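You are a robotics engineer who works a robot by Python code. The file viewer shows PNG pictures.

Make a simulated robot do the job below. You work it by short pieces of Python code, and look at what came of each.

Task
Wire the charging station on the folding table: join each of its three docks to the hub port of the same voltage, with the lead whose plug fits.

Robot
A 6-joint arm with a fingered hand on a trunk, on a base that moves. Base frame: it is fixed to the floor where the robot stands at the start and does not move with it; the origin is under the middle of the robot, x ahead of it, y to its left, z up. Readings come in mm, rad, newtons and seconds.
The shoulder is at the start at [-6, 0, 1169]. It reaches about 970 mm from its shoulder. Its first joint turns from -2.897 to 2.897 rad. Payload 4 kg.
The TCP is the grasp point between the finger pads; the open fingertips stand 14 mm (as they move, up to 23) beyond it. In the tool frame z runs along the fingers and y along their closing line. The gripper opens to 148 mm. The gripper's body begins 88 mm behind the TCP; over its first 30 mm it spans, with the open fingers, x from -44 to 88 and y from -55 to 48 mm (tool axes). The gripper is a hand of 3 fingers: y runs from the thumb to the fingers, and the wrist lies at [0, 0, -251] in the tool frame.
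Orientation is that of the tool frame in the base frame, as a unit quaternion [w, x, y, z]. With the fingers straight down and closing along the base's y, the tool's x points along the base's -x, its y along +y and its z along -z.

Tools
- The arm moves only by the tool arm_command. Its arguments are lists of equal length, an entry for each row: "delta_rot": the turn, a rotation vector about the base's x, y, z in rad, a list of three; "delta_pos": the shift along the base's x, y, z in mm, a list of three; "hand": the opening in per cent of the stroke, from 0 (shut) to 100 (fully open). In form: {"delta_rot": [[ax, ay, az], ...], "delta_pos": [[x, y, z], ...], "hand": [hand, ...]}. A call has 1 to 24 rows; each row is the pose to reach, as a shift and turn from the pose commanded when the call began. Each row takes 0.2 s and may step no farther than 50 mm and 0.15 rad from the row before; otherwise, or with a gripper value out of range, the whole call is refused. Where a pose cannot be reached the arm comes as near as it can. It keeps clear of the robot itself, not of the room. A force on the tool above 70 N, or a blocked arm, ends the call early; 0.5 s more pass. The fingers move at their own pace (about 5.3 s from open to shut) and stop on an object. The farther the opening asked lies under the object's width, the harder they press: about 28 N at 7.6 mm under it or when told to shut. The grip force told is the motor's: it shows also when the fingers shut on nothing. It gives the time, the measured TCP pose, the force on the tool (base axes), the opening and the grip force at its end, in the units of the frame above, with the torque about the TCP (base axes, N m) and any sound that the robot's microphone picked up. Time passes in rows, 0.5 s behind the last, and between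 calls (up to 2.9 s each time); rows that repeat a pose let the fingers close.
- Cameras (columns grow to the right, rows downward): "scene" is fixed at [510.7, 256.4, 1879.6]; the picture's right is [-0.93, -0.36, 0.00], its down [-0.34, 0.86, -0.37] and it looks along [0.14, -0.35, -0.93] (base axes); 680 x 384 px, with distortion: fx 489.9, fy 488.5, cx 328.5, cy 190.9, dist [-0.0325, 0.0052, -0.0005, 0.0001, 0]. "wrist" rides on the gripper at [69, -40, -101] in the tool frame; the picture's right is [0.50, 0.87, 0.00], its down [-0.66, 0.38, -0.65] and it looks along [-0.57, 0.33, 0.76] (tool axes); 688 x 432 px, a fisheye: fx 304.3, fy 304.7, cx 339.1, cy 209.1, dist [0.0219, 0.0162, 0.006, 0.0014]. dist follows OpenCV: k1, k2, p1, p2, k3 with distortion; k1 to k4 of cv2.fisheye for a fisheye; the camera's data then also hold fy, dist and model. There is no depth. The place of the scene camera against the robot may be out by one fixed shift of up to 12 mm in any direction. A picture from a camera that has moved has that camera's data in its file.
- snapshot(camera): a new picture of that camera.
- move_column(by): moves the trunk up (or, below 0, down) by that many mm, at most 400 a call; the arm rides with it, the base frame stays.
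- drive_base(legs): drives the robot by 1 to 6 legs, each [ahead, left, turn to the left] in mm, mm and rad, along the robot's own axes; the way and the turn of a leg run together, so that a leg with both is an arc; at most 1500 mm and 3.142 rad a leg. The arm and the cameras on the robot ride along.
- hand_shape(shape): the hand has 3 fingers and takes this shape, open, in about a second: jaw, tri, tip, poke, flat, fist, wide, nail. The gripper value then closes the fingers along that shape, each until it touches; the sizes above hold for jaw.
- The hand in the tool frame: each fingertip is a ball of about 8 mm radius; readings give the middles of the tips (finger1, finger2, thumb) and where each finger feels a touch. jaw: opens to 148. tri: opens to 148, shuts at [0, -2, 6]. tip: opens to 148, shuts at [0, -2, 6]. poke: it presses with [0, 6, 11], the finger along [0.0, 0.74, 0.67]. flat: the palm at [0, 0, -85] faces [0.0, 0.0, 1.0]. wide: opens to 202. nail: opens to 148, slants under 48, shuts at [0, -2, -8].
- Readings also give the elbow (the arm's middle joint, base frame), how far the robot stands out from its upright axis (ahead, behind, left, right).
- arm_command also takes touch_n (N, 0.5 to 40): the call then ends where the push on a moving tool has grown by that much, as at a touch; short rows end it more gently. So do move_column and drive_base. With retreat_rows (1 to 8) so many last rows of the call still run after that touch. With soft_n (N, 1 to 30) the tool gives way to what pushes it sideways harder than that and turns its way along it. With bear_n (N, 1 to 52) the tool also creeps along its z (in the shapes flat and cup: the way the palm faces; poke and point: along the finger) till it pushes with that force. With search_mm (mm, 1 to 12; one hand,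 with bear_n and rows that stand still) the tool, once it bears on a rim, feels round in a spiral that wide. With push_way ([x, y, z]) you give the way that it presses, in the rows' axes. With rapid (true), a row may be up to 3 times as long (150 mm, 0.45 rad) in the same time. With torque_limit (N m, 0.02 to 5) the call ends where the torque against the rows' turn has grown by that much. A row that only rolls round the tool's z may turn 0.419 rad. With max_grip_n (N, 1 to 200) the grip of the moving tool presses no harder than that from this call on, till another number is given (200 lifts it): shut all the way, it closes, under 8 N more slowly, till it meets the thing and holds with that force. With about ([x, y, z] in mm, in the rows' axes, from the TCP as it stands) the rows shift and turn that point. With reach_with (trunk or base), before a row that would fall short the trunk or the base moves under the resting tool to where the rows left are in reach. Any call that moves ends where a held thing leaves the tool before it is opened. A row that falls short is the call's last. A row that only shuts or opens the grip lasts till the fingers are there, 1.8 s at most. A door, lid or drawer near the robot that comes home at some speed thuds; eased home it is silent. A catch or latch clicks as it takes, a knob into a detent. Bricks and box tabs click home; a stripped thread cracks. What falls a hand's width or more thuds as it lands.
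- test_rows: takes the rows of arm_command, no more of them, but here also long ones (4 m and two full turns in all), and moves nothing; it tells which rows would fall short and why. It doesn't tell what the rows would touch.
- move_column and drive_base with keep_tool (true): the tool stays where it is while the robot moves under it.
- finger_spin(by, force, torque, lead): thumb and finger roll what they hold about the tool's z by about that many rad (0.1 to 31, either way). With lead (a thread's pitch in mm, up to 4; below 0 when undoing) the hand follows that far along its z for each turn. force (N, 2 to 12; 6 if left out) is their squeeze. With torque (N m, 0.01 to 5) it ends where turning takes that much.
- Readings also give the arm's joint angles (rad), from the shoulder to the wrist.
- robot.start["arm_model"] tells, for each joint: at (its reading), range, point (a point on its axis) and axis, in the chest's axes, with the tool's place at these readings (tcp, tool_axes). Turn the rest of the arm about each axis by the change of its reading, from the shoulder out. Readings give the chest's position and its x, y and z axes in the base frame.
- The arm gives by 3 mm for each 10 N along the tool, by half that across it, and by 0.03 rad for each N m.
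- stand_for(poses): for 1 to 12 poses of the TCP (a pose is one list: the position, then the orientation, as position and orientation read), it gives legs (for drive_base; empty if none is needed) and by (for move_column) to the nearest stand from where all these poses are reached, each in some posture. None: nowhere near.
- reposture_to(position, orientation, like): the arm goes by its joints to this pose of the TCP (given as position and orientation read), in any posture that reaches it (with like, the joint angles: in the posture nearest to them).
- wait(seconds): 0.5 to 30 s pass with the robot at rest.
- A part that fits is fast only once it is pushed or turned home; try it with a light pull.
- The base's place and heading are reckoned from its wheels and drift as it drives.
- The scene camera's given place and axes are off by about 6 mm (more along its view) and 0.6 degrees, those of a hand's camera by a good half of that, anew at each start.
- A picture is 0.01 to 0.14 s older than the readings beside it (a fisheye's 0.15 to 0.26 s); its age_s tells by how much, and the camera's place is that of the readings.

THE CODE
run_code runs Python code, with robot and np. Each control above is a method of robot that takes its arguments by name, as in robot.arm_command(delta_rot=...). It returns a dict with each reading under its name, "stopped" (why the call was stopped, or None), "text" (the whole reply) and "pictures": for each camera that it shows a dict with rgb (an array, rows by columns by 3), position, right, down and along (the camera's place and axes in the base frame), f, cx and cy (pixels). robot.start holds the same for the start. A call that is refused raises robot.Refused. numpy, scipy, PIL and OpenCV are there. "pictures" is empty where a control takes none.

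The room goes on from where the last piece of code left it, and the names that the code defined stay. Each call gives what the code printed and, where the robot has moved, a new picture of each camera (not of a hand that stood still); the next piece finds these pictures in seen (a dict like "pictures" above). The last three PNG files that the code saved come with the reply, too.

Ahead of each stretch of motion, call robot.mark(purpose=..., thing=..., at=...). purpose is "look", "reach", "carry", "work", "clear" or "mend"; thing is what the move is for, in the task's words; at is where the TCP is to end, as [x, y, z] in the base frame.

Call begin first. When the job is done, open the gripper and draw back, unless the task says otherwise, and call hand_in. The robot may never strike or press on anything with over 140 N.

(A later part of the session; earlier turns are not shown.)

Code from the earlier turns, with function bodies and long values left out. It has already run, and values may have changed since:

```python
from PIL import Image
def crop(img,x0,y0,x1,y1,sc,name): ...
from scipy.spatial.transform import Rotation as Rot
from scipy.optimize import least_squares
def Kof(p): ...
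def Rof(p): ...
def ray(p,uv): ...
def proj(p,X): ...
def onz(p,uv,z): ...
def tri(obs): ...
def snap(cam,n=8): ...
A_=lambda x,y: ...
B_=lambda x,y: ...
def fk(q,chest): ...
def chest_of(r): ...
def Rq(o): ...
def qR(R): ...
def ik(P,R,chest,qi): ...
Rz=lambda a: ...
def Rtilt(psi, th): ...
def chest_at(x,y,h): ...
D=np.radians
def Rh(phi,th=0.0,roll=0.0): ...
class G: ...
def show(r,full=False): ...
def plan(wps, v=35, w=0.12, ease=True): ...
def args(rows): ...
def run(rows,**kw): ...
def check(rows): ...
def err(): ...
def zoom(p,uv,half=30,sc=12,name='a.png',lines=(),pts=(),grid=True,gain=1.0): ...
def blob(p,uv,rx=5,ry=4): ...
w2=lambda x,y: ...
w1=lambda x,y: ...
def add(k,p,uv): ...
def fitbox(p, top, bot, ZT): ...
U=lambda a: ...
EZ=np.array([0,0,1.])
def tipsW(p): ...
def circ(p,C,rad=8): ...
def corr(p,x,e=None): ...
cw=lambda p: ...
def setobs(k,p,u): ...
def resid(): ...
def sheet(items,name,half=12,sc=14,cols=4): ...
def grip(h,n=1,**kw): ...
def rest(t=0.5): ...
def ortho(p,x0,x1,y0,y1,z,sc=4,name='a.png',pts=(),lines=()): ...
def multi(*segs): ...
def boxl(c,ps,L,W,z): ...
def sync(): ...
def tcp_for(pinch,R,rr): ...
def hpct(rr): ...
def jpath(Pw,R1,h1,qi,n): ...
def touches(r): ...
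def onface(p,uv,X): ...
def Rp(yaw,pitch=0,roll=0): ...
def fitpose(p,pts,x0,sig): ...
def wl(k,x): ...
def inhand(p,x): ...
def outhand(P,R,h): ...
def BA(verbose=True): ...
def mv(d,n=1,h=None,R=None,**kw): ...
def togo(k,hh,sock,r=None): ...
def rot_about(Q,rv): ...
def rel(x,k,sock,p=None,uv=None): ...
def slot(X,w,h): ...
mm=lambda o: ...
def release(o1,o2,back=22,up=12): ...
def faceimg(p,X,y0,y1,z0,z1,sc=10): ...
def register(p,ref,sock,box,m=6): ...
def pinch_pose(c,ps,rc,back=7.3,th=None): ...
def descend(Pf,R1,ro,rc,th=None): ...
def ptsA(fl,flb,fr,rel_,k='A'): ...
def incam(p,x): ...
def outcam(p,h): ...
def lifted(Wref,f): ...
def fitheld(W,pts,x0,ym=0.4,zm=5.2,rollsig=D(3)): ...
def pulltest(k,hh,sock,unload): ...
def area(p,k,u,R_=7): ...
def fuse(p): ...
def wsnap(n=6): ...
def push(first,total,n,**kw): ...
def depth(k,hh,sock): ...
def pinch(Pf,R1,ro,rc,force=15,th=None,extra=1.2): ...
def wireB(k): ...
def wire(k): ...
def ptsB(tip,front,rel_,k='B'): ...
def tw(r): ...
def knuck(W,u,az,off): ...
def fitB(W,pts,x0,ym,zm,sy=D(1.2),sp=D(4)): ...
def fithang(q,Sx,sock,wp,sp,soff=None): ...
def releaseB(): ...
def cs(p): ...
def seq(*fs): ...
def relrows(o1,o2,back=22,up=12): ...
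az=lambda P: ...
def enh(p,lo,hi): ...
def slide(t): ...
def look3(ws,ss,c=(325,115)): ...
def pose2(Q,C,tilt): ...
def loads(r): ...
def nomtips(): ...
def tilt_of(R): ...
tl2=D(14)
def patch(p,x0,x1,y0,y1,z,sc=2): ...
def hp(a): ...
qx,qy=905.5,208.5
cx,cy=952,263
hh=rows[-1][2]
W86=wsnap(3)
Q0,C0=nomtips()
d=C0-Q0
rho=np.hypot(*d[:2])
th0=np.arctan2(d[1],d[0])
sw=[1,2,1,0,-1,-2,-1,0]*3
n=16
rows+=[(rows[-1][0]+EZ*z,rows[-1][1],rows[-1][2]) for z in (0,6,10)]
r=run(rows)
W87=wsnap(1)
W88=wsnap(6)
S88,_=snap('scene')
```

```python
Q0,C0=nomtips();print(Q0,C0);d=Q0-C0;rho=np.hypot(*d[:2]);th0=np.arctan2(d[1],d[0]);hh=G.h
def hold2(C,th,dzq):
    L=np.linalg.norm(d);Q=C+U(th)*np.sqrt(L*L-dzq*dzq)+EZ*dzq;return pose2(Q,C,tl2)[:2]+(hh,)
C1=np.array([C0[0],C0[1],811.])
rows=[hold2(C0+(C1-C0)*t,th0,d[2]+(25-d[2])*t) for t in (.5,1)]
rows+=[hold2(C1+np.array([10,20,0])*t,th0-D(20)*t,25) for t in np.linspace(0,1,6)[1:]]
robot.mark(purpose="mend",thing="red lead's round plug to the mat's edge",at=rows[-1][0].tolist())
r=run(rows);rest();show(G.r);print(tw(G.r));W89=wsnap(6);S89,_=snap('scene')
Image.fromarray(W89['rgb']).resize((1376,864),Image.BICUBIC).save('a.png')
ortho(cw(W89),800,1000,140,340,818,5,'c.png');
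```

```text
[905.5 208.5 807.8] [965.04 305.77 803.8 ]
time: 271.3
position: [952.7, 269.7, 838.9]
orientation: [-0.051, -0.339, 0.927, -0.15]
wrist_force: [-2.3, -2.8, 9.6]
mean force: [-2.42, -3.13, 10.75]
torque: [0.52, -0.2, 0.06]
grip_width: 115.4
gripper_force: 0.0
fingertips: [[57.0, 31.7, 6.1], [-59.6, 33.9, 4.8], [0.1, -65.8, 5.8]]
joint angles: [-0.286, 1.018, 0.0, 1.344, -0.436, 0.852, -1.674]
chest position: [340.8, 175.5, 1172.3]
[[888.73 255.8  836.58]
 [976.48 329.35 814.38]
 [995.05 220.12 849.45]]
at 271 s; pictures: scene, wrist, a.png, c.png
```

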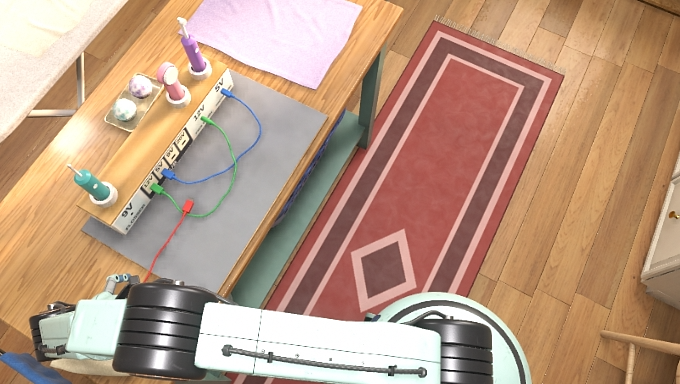

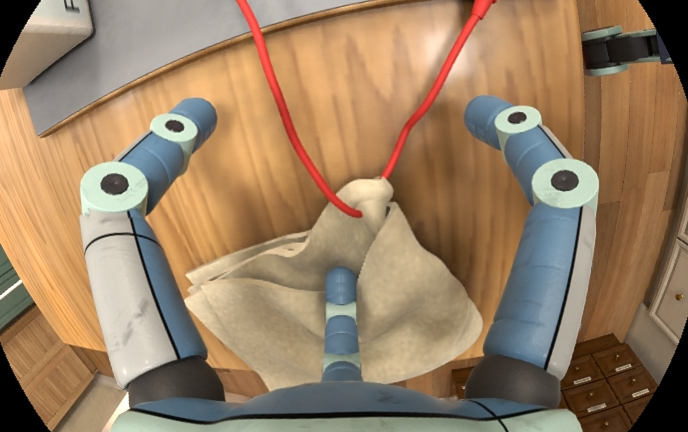

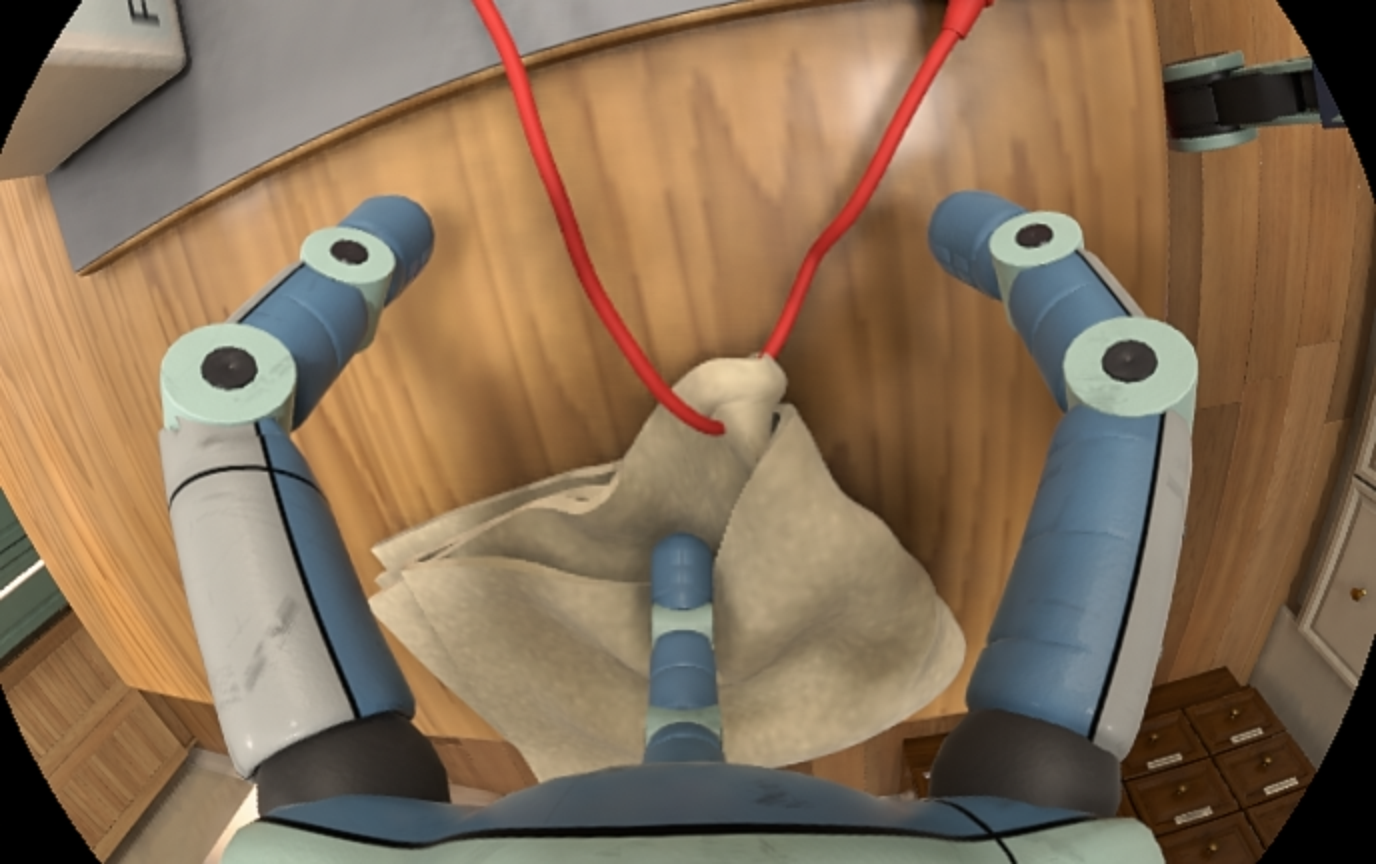

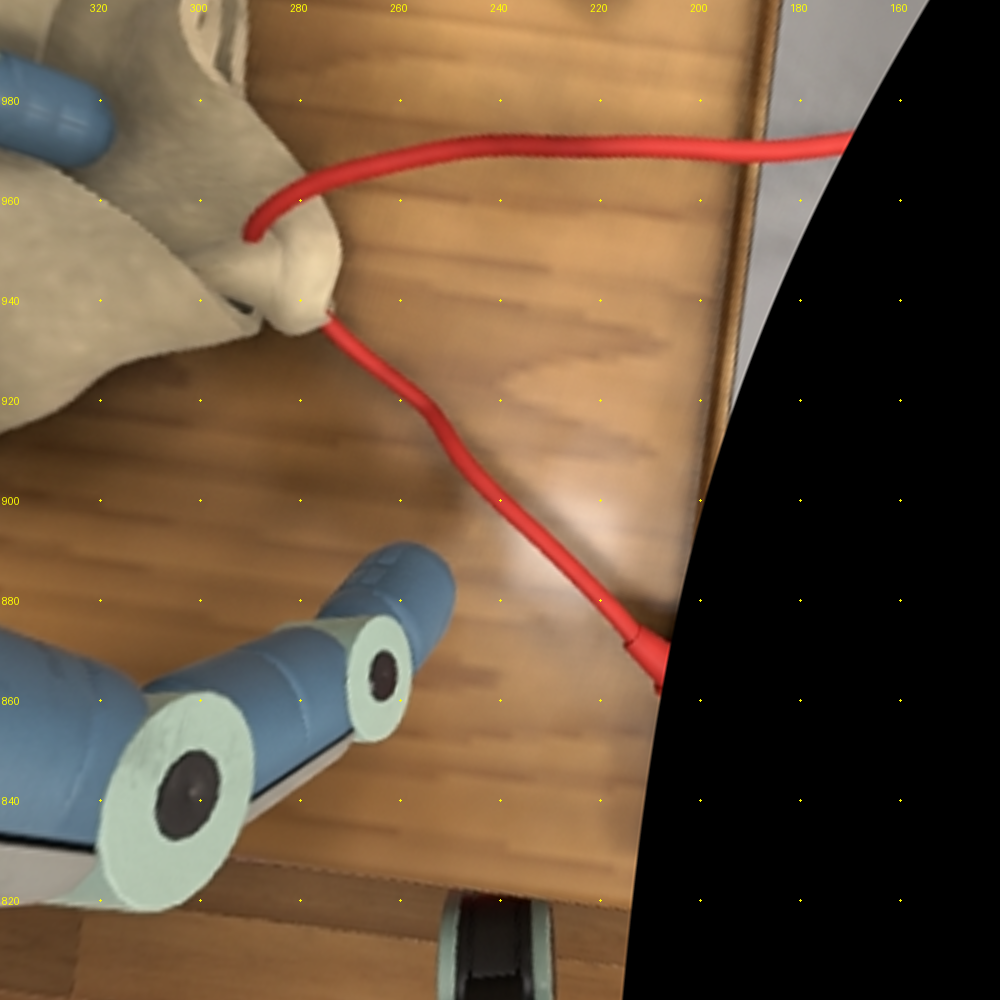

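```python
C2=C1+[10,20,0]
rows=[hold2(C2+np.array([-8,22,0])*t,th0-D(20)+D(15)*t,25) for t in np.linspace(0,1,5)[1:]]
r=run(rows);rest();print(tw(G.r));W90=wsnap(6);S90,_=snap('scene')
Image.fromarray(W90['rgb']).resize((1376,864),Image.BICUBIC).save('a.png')
ortho(cw(W90),800,1000,140,340,818,5,'c.png');
```

```text
[[ 902.61  256.72  835.44]
 [ 969.59  348.51  813.08]
 [1014.45  248.98  848.76]]
at 273 s; pictures: scene, wrist, a.png, c.png
```

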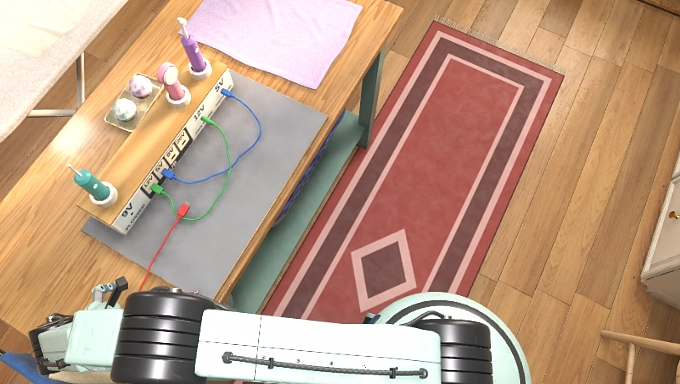

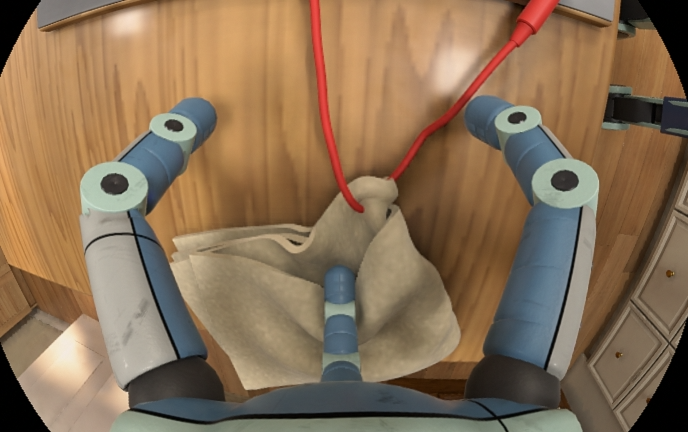

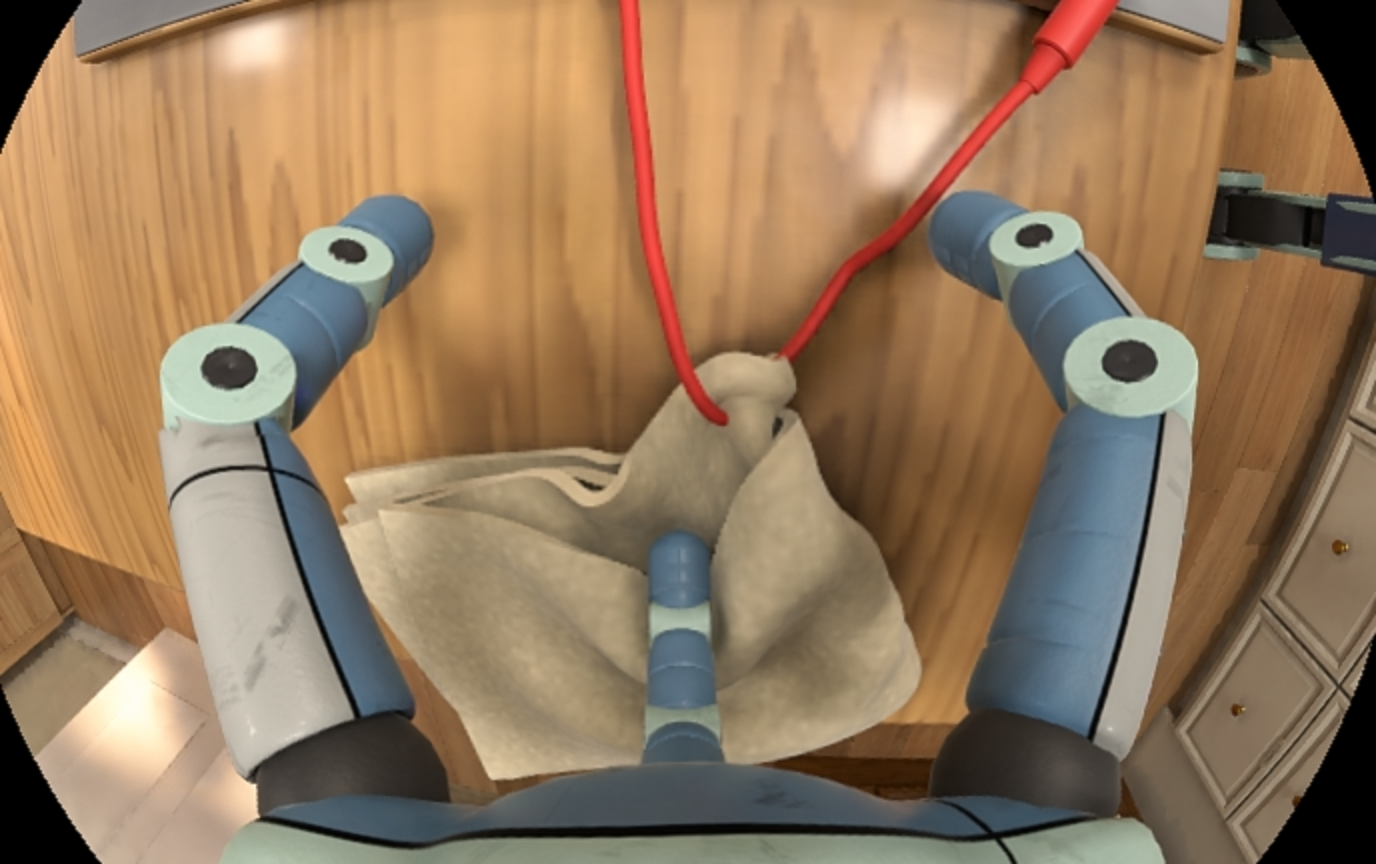

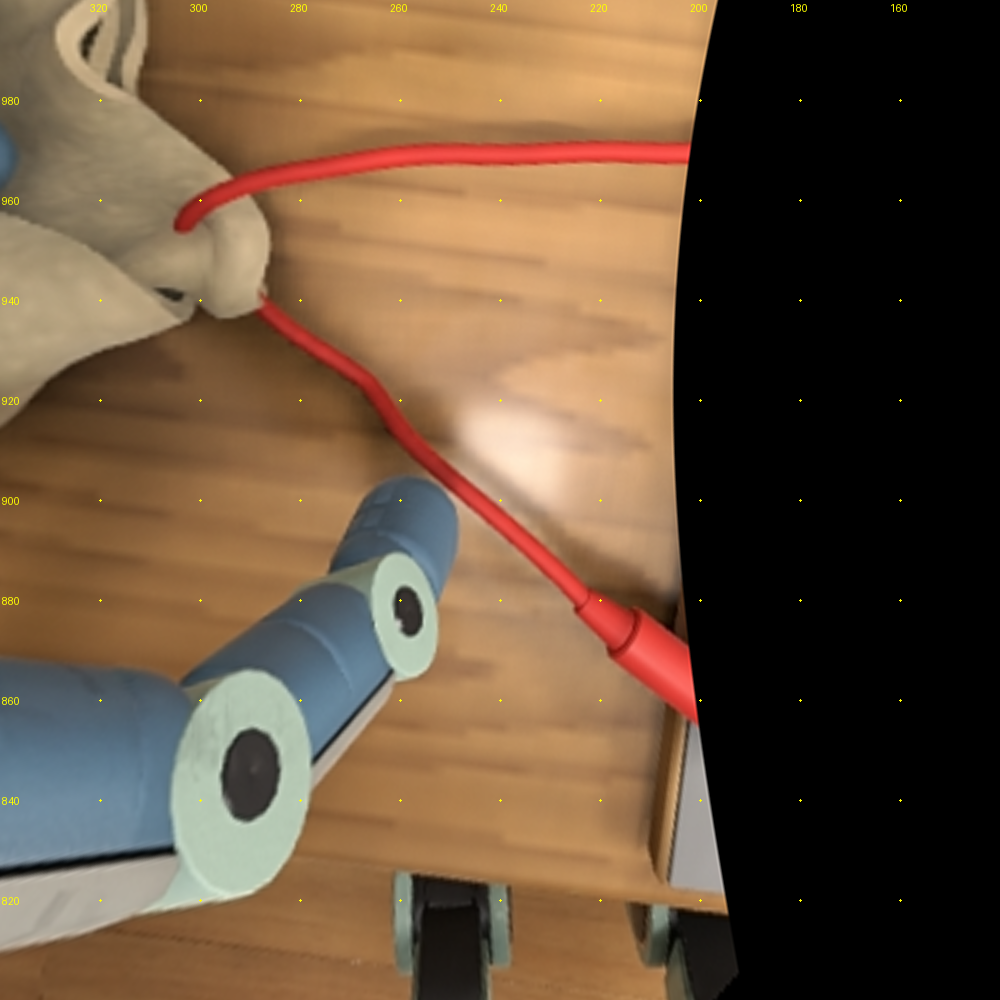

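```python
M=Image.new('RGB',(1440,560))
for i,w in enumerate([S88,S89,S90]):
    zoom(w,(178,200),(30,35),8,None);M.paste(G.im,(i*480,0))
M.save('b.png')
print(tri([(cw(W90),(514,43)),(cw(W90),(514,43.1))])[0] if False else '')
for uv in [(514,43),(526,27)]:
    print([onz(cw(W90),np.array(uv,float),z).round(1) for z in (810,814,818)])
print([onz(cw(W90),np.array(uv,float),812.7).round(1) for uv in [(561,5),(611,21),(38,28),(125,0)]])
```

```text
[array([876.2, 222.5, 810. ]), array([878. , 223.1, 814. ]), array([879.9, 223.6, 818. ])]
[array([869.4, 214. , 810. ]), array([871.5, 214.8, 814. ]), array([873.5, 215.6, 818. ])]
[array([850.6, 201.3, 812.7]), array([819. , 205. , 812.7]), array([1170. ,  160.8,  812.7]), array([1079.5,  172.7,  812.7])]
at 273 s; pictures: b.png
```

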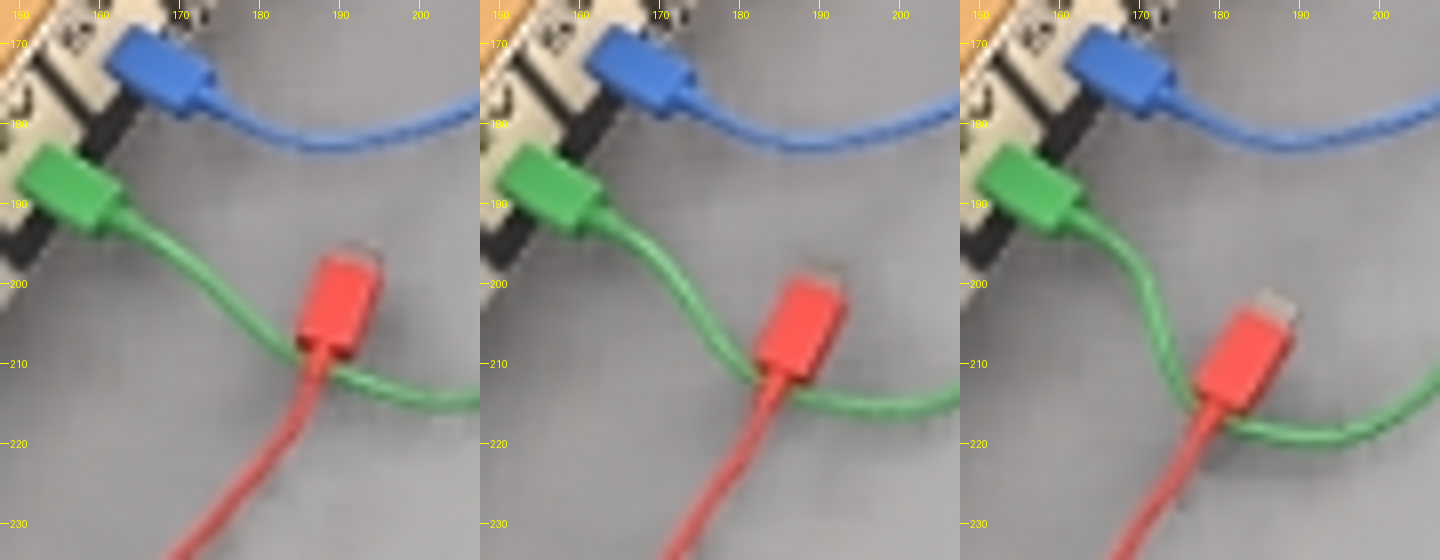

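```python
C3=C2+[-8,22,0];thq=th0-D(5)
rows=[hold2(C3+np.array([0,8,0])*t,thq,25) for t in (.5,1)]
P,R,_=rows[-1]
rows+=[(P+EZ*z,R,hh) for z in (5,10,16,28)]
rows+=seq(lambda:[rows[-1]],lambda:plan([(P+[-5,-30,50],R,62),(np.array([935,170,895.]),Rh(D(200)),40)],v=25))[1:]
r=run(rows);rest();W91=wsnap(6);S91,_=snap('scene')
Image.fromarray(W91['rgb']).resize((1376,864),Image.BICUBIC).save('a.png')
ortho(cw(W91),800,1000,140,340,815,5,'c.png');
```

```text
at 277 s; pictures: scene, wrist, a.png, c.png
```

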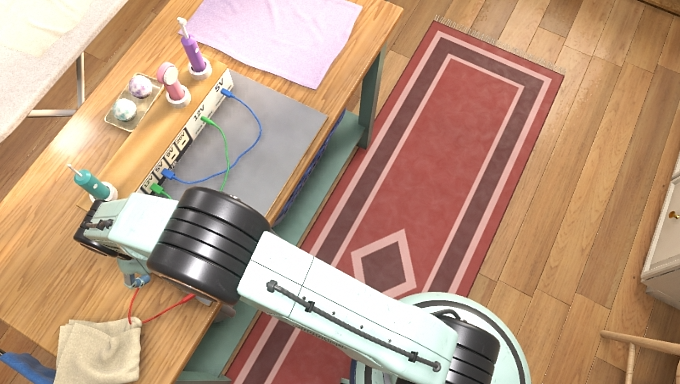

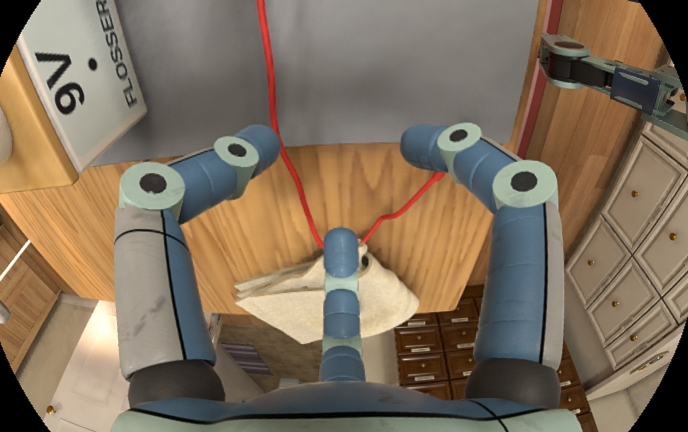

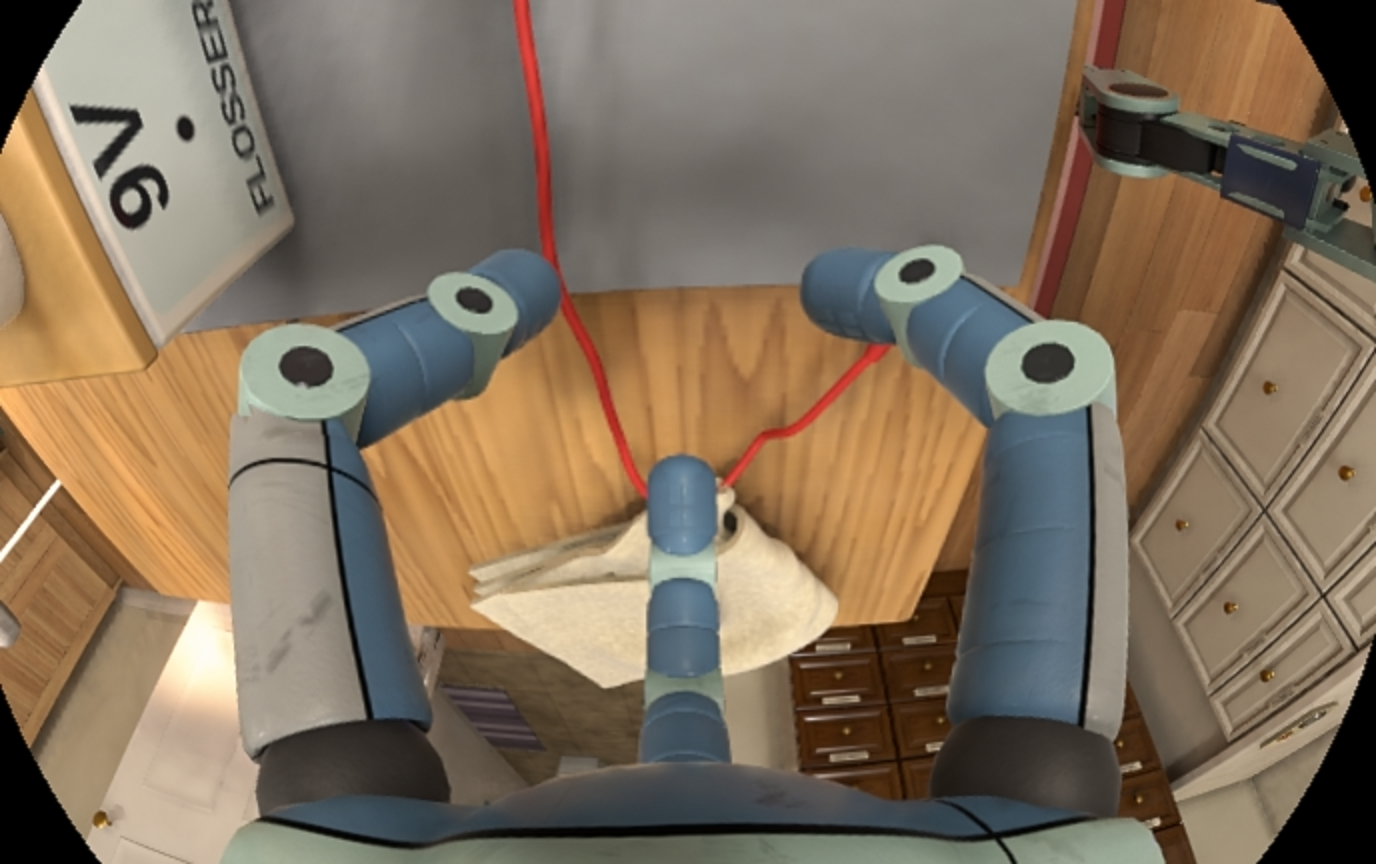

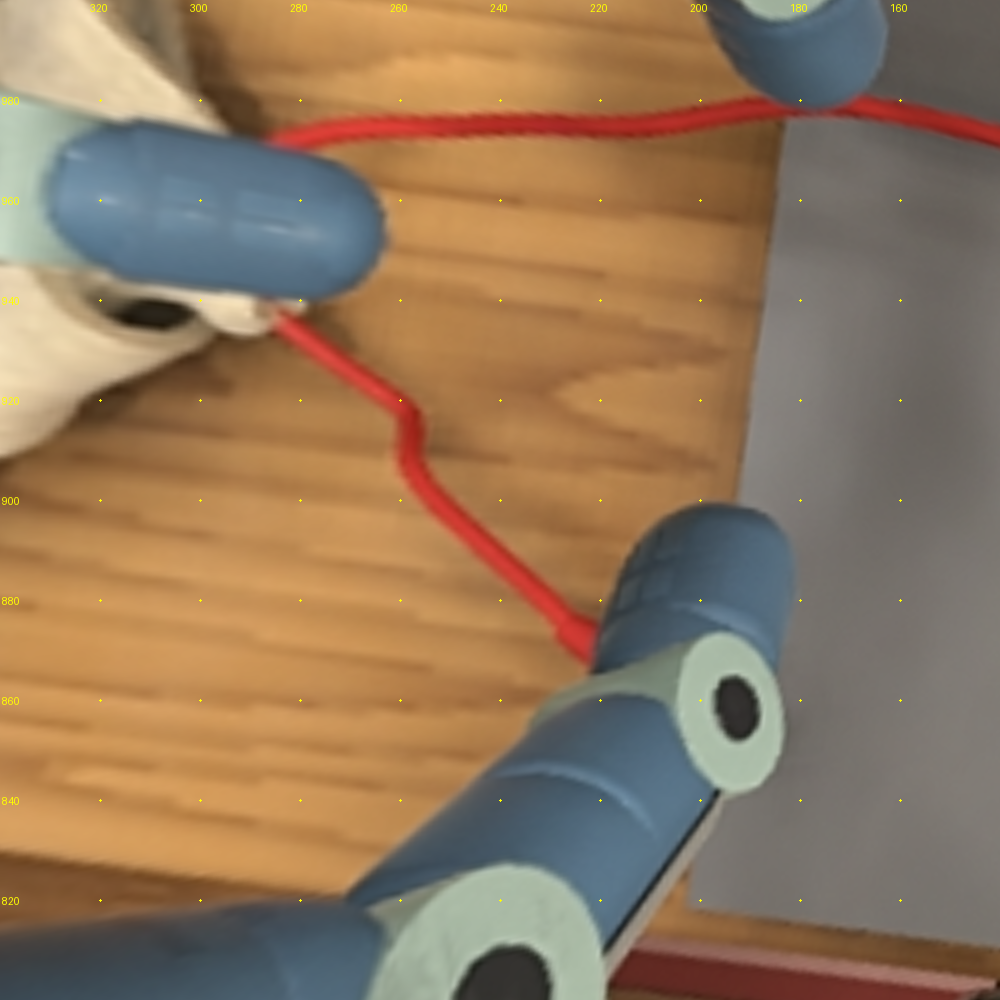

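```python
zoom(S91,(175,302),(30,22),18,'b.png')
X,e=tri([(cw(W91),(436,178)),(cs(S91),(182.5,299.7))]);print(X,e)
ch=chest_of(G.r)
for hd,ln in [(-125,62),(-125,68),(-115,68)]:
    Pp=np.array([866,214,822.]);q,e=ik(Pp,Rh(D(hd),D(ln)),ch,[-.3,1.3,0,1.2,2.1,-1.3,1.5]);print(hd,ln,q,e)
for P,hd,ln in [((880,190,865),-100,68),((920,130,875),-60,68),((980,100,862),-15,70),((1020,93,855),-7,72)]:
    q,e=ik(np.array(P,float),Rh(D(hd),D(ln)),ch,q);print(P,q,e)
for n in ['W62','W66']:
    w=globals()[n];q=cw(w)
    for uv in ([(285,172),(201,190)] if n=='W62' else [(256,157),(171,185)]):
        o=(q['position']-w['P'])@w['R'];dd=ray(q,np.array(uv,float))@w['R'];print(n,o+dd*(9-o[0])/dd[0],w['tips'][2])
```

```text
[874.24 217.99 823.55] [2.7, 2.7]
-125 62 [-0.33  1.48  0.    0.75  2.57 -1.8   0.59] 3.8593200829123335e-06
-125 68 [-0.34  1.62  0.    0.53  2.51 -1.97  0.53] 8.166339643221047e-06
-115 68 [-0.39  1.49  0.    0.82  2.43 -1.79  0.56] 3.4243757986896626e-06
(880, 190, 865) [-0.41  1.27  0.    1.21  2.24 -1.57  0.57] 1.3319430678654072e-06
(920, 130, 875) [-0.34  1.05  0.    1.82  1.46 -1.18  0.83] 2.4050429467999015e-06
(980, 100, 862) [ 0.04  1.06  0.    2.04  0.22 -1.25  1.06] 2.7036483389694576e-06
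(1020, 93, 855) [ 0.13  1.12  0.    1.91 -0.01 -1.21  1.06] 4.986117629102743e-07
W62 [  9.   -27.47 -18.11] [  0.  -15.4   4.9]
W62 [  9.   -48.94 -41.69] [  0.  -15.4   4.9]
W66 [  9.   -38.23 -16.72] [  0.3 -28.3   6.1]
W66 [  9.   -56.57 -44.27] [  0.3 -28.3   6.1]
at 277 s; pictures: b.png
```

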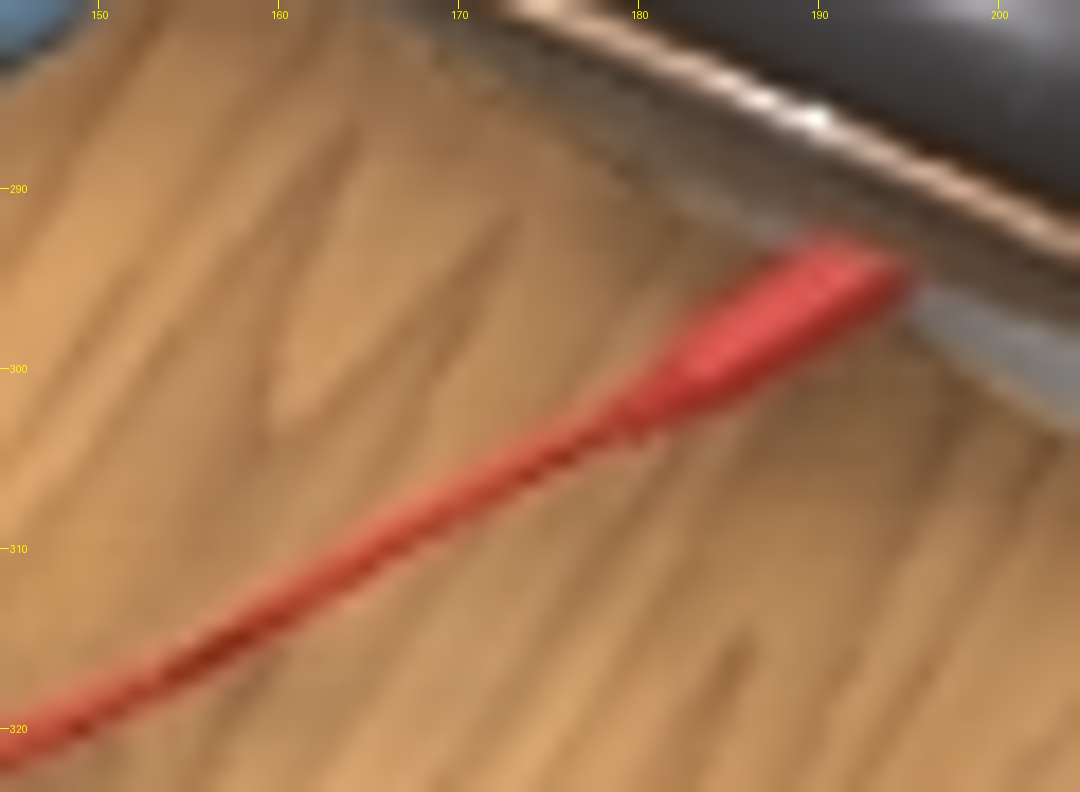

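```python
X,e=tri([(cw(W91),(436,178)),(cs(S91),(179,302.8))]);print(X,e)
print(onz(cs(S91),np.array([192.8,293.4]),818.5))
Pn=np.array([872,222,862.]);Rn=Rh(D(-124),D(60))
qa=np.array(G.r['joint angles']);qb,e=ik(Pn,Rn,ch,[-.3,1.3,0,1.2,2.4,-1.6,.6]);print(qa,qb,e)
for t in np.linspace(0,1,11):
    P,R,pts=fk(qa+(qb-qa)*t,ch);print(P.round(),(P+R@[69,-40,-101]).round(),pts[-1].round())
```

```text
[876.08 224.15 819.48] [1.4, 1.4]
[859.11 195.9  818.5 ]
[ 0.01  0.79  0.    1.59 -0.01  0.68 -2.45] [-0.34  1.36  0.    0.86  2.57 -1.78  0.58] 1.3979034860356683e-06
[934. 170. 893.] [919.  92. 994.] [ 931.  171. 1074.]
[1016.  219.  891.] [942. 146. 966.] [ 965.  199. 1063.]
[1091.  243.  904.] [976. 204. 947.] [ 995.  221. 1056.]
[1148.  242.  923.] [1021.  256.  940.] [1020.  236. 1051.]
[1179.  219.  938.] [1071.  288.  945.] [1036.  247. 1044.]
[1182.  187.  941.] [1114.  295.  956.] [1042.  255. 1033.]
[1154.  156.  931.] [1136.  279.  966.] [1038.  263. 1019.]
[1101.  139.  910.] [1130.  251.  968.] [1026.  276. 1001.]
[1029.  144.  886.] [1094.  227.  961.] [1006.  295.  983.]
[950. 173. 867.] [1035.  221.  951.] [983. 321. 966.]
[872. 222. 862.] [967. 239. 947.] [959. 352. 952.]
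at 277 s; pictures: none, as the robot has not moved
```

```python
def Rq_at(P,q567,ch):
    q=np.array(G.r['joint angles']);q[4:]=q567
    def f(x):
        qq=q.copy();qq[[0,1,3]]=x;return fk(qq,ch)[0]-P
    q[[0,1,3]]=least_squares(f,q[[0,1,3]]).x;return Rot.from_matrix(fk(q,ch)[1]).as_matrix(),q
P1=np.array([925,190,895.]);R1,q1=Rq_at(P1,[0,-.28,-.45],ch)
Pn=np.array([874,224,858.])
rows=seq(lambda:jpath([P1],R1,28,q1,16),lambda:jpath([np.array([897,208,888.]),Pn],Rn,mm(26),qb,27))
c=check(rows);print(c[::3]);print(c[-1])
print(np.array([x[0]+x[1]@[69,-40,-101] for x in rows])[::4].round())
```

```text
[ 0.01  0.8   0.    1.56  0.    0.71 -2.46] [-0.02  0.66  0.    2.11  0.   -0.28 -0.45] 5.868804102065471e-16
max step 0.12872206686454407
[-0.02  0.66  0.    2.11  0.   -0.28 -0.45] [-0.34  1.38  0.    0.83  2.57 -1.79  0.58] 1.4895159318699708e-07
max step 0.15979338638606747
[[ 0.01  0.78  1.61  0.    0.65 -2.33  0.  ]
 [ 0.    0.73  1.73  0.    0.46 -1.95  0.  ]
 [-0.01  0.69  1.84  0.    0.28 -1.58  0.  ]
 [-0.01  0.67  1.94  0.    0.09 -1.2   0.  ]
 [-0.02  0.66  2.03  0.   -0.09 -0.83  0.  ]
 [-0.02  0.66  2.11  0.   -0.28 -0.45  0.  ]
 [-0.09  0.67  2.18  0.29 -0.45 -0.34  0.  ]
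 [-0.18  0.71  2.2   0.57 -0.62 -0.22  0.  ]
 [-0.29  0.77  2.19  0.86 -0.78 -0.11  0.  ]
 [-0.4   0.85  2.11  1.14 -0.95  0.01  0.  ]
 [-0.49  0.96  1.96  1.43 -1.12  0.12  0.  ]
 [-0.53  1.08  1.74  1.72 -1.29  0.24  0.  ]
 [-0.52  1.2   1.45  2.   -1.45  0.35  0.  ]
 [-0.45  1.29  1.13  2.29 -1.62  0.46  0.  ]
 [-0.34  1.38  0.83  2.57 -1.79  0.58  0.  ]]
[-0.34  1.38  0.83  2.57 -1.79  0.58  0.  ]
[[907.  95. 995.]
 [858. 120. 984.]
 [824. 158. 965.]
 [811. 202. 949.]
 [815. 243. 942.]
 [828. 282. 938.]
 [848. 311. 929.]
 [874. 330. 919.]
 [908. 336. 913.]
 [946. 319. 923.]
 [968. 272. 940.]]
at 277 s; pictures: none, as the robot has not moved
```

```python
rows=seq(lambda:jpath([P1],R1,28,q1,15),lambda:jpath([np.array([897,208,888.]),Pn],Rn,mm(26),qb,30))
robot.mark(purpose="reach",thing="red lead's round plug",at=[864,205,820])
r=run(rows[:24]);print(r['joint angles'])
if not r['stopped'] and r['joint angles'][5]<-.4 and r['joint angles'][4]>.4: r=run(rows[24:])
rest();show(G.r);err();W92=wsnap(8);S92,_=snap('scene')
Image.fromarray(W92['rgb']).resize((1376,864),Image.BICUBIC).save('a.png')
```

```text
[ 0.01  0.8   0.    1.56  0.    0.71 -2.46] [-0.02  0.66  0.    2.11  0.   -0.28 -0.45] 5.868804102065471e-16
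max step 0.1373021439829131
[-0.02  0.66  0.    2.11  0.   -0.28 -0.45] [-0.34  1.38  0.    0.83  2.57 -1.79  0.58] 1.4895159318699708e-07
max step 0.1439153726305354
[-0.017, 0.667, 0.0, 1.977, -0.248, 0.026, -0.833]
time: 280.5
position: [927.4, 183.8, 892.5]
orientation: [0.195, 0.231, 0.952, 0.047]
wrist_force: [-0.2, -0.2, 0.4]
mean force: [0.07, 0.05, 0.22]
torque: [0.02, -0.02, 0.01]
grip_width: 46.3
gripper_force: 0.1
fingertips: [[27.6, 14.6, 6.1], [-27.0, 14.8, 6.0], [-0.6, -30.7, 6.3]]
joint angles: [-0.017, 0.667, 0.0, 1.977, -0.246, 0.026, -0.834]
chest position: [341.4, 177.0, 1171.4]
err pos [ 19.84 -17.25   0.4 ] rot deg [-32.55  29.74  74.34]
at 280 s; pictures: scene, wrist, a.png
```

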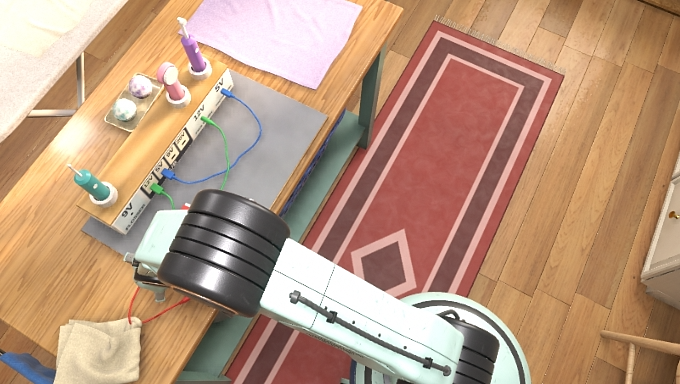

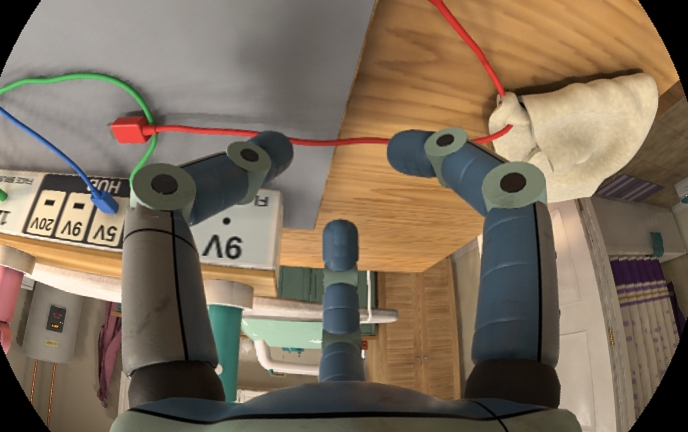

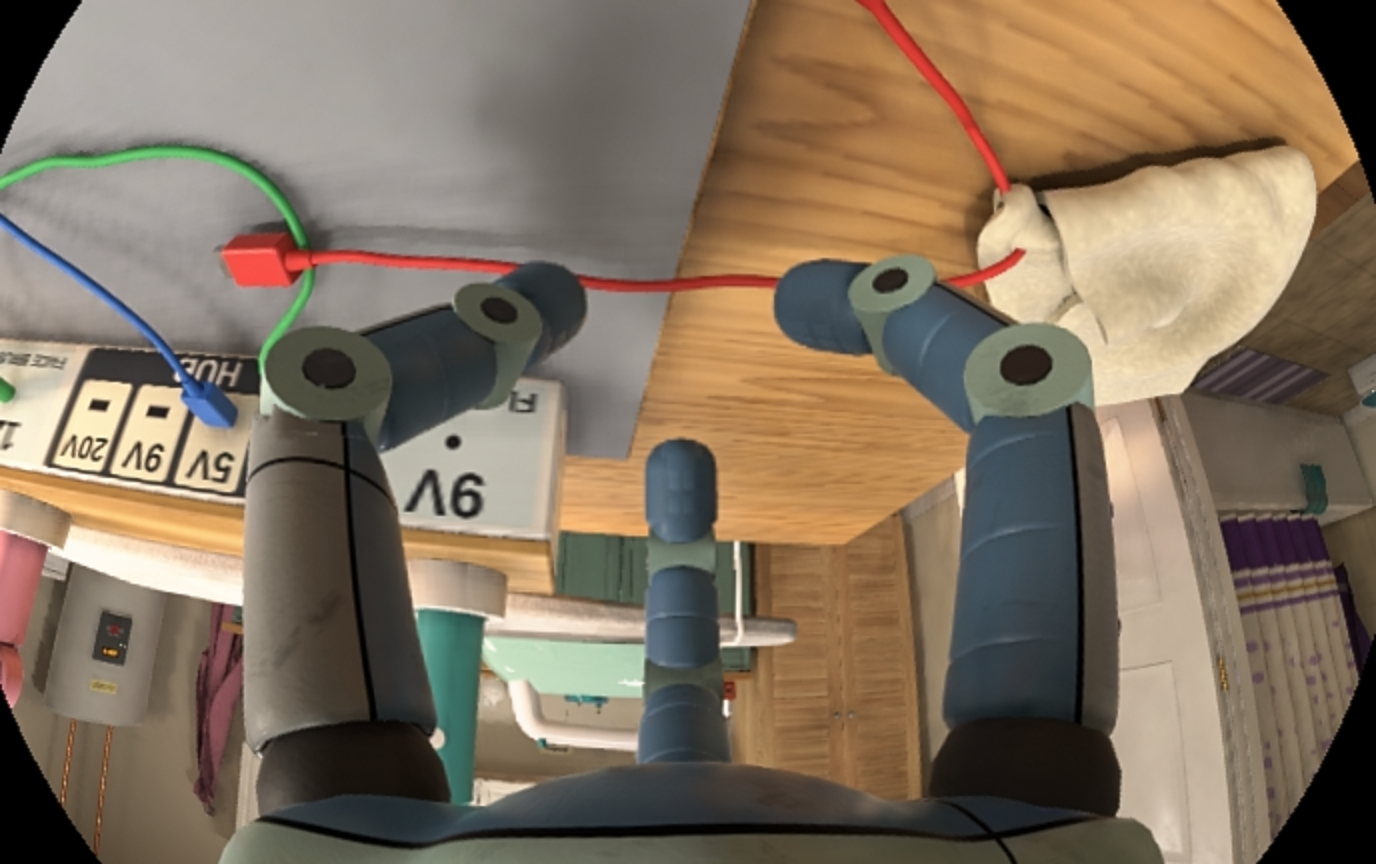

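```python
print(r['text'][-600:])
sync();ch=chest_of(G.r);qn=np.array(G.r['joint angles'])
R00=Rot.from_matrix(fk(qn,ch)[1]).as_matrix();print(np.degrees(Rot.from_matrix(G.R@R00.T).as_rotvec()))
Pa=G.P+[-1,2,0];Ra,qa_=Rq_at(Pa,[qn[4],-.085,qn[6]],ch);Ra=G.R@R00.T@Ra
Pb=G.P+[-2,4,0];Rb,qb_=Rq_at(Pb,[qn[4]+.05,-.18,qn[6]],ch)
print(Rot.from_matrix(Ra@G.R.T).magnitude(),Rot.from_matrix(Rb@Ra.T).magnitude())
G.h=31
rows=seq(lambda:[(Pa,Ra,30),(Pb,Rb,29)],lambda:jpath([np.array([899,207,886.]),Pn],Rn,mm(26),qb,34))
print(robot.test_rows(**args(rows[:24]))['text'])
```

```text
4.6, 6.1], [-27.0, 14.8, 6.0], [-0.6, -30.7, 6.3]]
joint angles: [-0.017, 0.667, 0.0, 1.977, -0.248, 0.026, -0.833]
elbow: [649.5, 182.1, 1420.0]
out of reach, approached as far as the arm can: row 11 (row 11: the arm can't take that pose from this posture; short by 1.0 mm and 0.105 rad)
joints allow a turn about the tool's z of: [4.189, -3.316]
trunk travel left (down, up): [-317.0, 0.0]
robot x, y, heading: [375.1, 178.5, 0.003]
stands out: [600.0, 260.0, 337.0, 260.0]
chest position: [341.5, 177.1, 1171.4]
chest axes: [[0.9977, -0.001, -0.0671], [0.001, 1.0, 0.0], [0.0671, -0.0001, 0.9977]]
[-0.1   0.08  0.  ]
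0.06494280813790483 0.07811337060010573
[-0.    0.66  0.    2.07 -0.2  -0.18 -0.83] [-0.34  1.38  0.    0.83  2.57 -1.79  0.58] 1.2443395980412554e-07
max step 0.14273215380205603
every row is in reach
fingertips at the last pose, as now bent (base frame): [[918.0, 212.0, 900.0], [871.0, 189.0, 885.0], [897.0, 221.0, 852.0]]
at 280 s; pictures: scene, wrist
```

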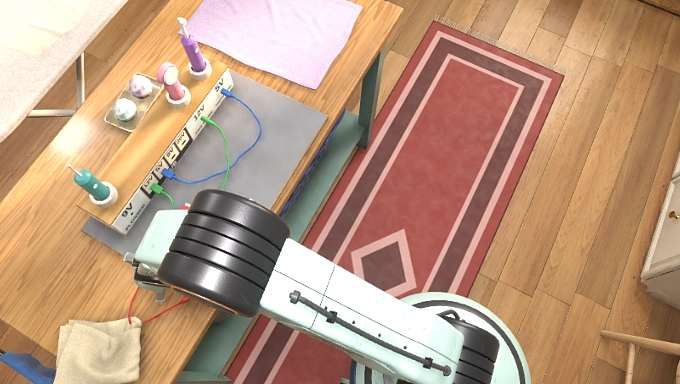

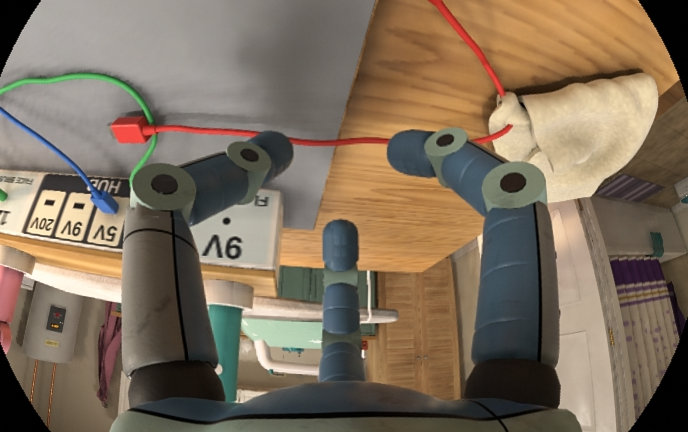

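```python
ex=rows[23][0]+np.array(G.r['fingertips'])@rows[23][1].T;print(ex)
def run(rows,**kw):
    for i in range(0,len(rows),24):
        ch=rows[i:i+24]
        r=robot.arm_command(**args(ch),**kw); G.r=r
        if 'out of reach' in r['text'] and not r['stopped']: r['stopped']=[l for l in r['text'].split('\n') if 'out of reach' in l][0]
        if r['stopped']:
            print('STOPPED:',r['stopped']); G.P=np.array(r['position']); G.R=Rq(r['orientation']); G.h=ch[-1][2]; return r
        G.P,G.R,G.h=ch[-1]
    return r
if np.abs(ex-[[918,212,900],[871,189,885],[897,221,852]]).max()<2:
    r=run(rows[:12]);print(r['joint angles'])
    if not r['stopped'] and r['joint angles'][5]<-.4 and r['joint angles'][4]>.3: r=run(rows[12:])
    rest();show(G.r);err();W93=wsnap(8);S93,_=snap('scene')
    Image.fromarray(W93['rgb']).resize((1376,864),Image.BICUBIC).save('a.png')
```

```text
[[917.57 212.29 899.22]
 [870.24 189.42 884.45]
 [895.93 221.12 851.25]]
[-0.202, 0.723, 0.0, 2.21, 0.618, -0.658, -0.419]
time: 289.0
position: [874.5, 223.6, 858.0]
orientation: [-0.488, -0.589, 0.634, -0.114]
wrist_force: [0.2, 0.1, -1.0]
mean force: [-0.17, -0.34, -0.08]
torque: [0.03, -0.01, 0.03]
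grip_width: 25.8
gripper_force: 0.1
fingertips: [[18.8, 9.4, 5.9], [-18.5, 9.9, 5.2], [0.4, -20.7, 6.1]]
joint angles: [-0.346, 1.382, 0.0, 0.826, 2.574, -1.791, 0.579]
chest position: [341.4, 177.0, 1171.4]
err pos [ 0.5 -0.4  0. ] rot deg [-0.25 -0.1  -0.09]
at 289 s; pictures: scene, wrist, a.png
```

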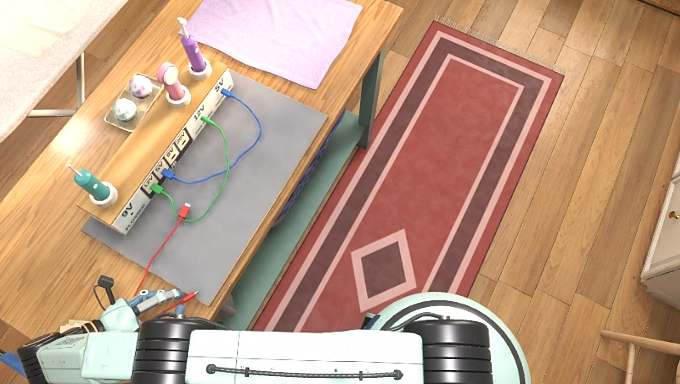

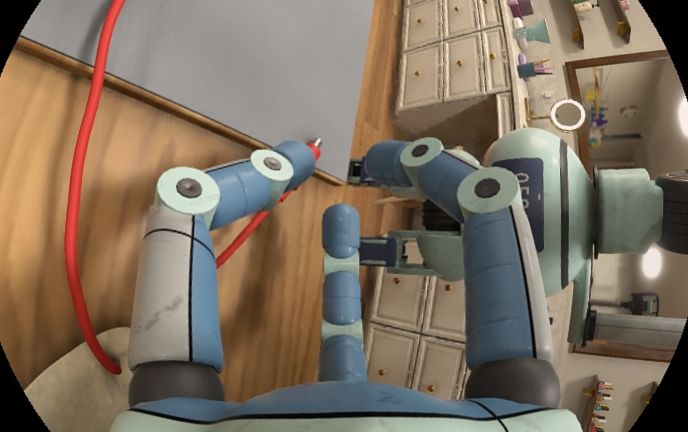

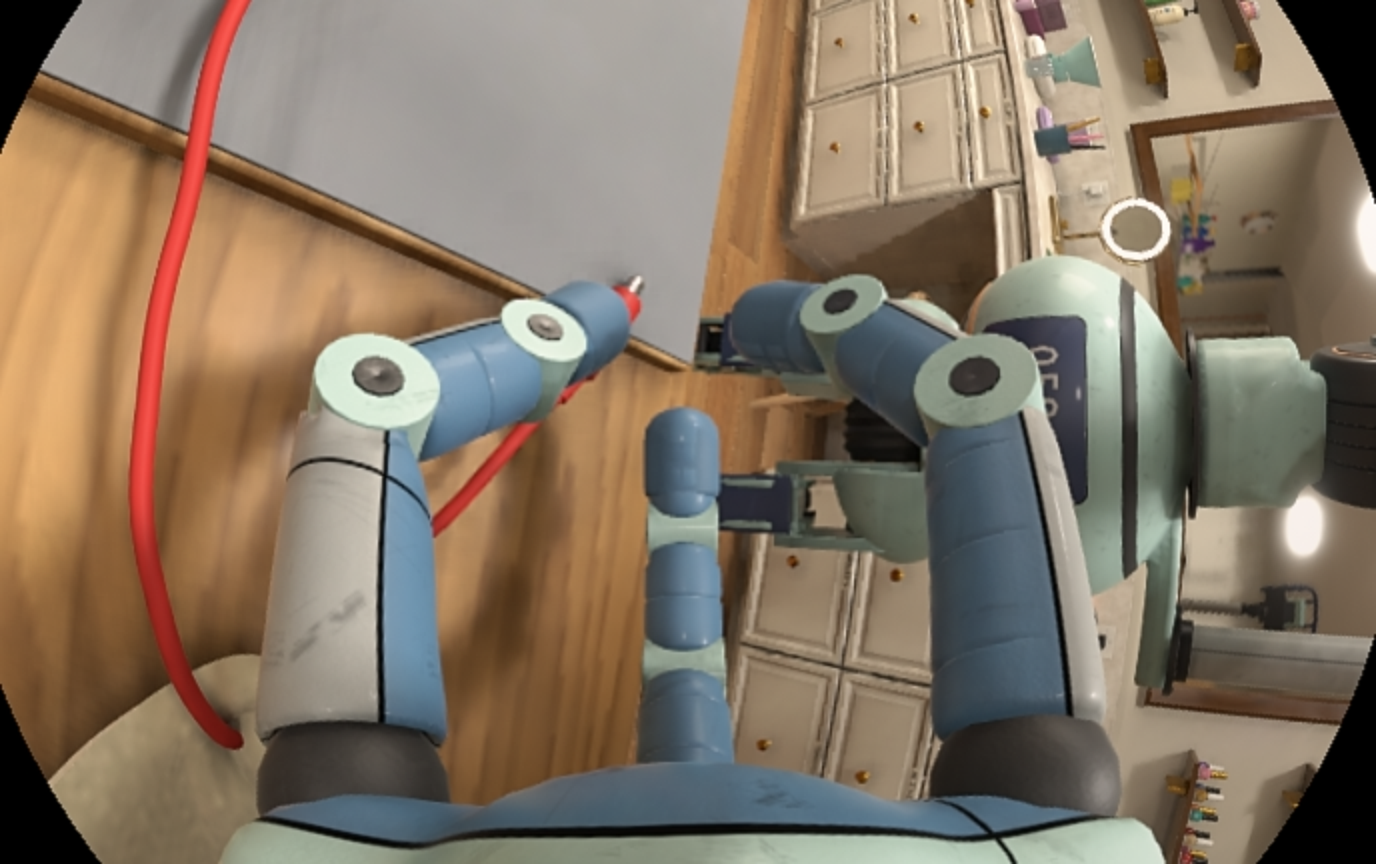

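```python
zoom(W93,(295,175),(45,50),9,'a.png');zoom(S93,(185,300),(22,16),25,'b.png');zoom(W91,(430,180),(25,20),18,'c.png')
t=tw(G.r);print(t,proj(cs(S93),t))
```

```text
[[866.77 210.04 873.27]
 [860.34 234.39 845.74]
 [889.38 213.16 846.36]] [[179.4  293.87]
 [180.51 308.11]
 [172.87 293.46]]
at 289 s; pictures: a.png, b.png, c.png
```

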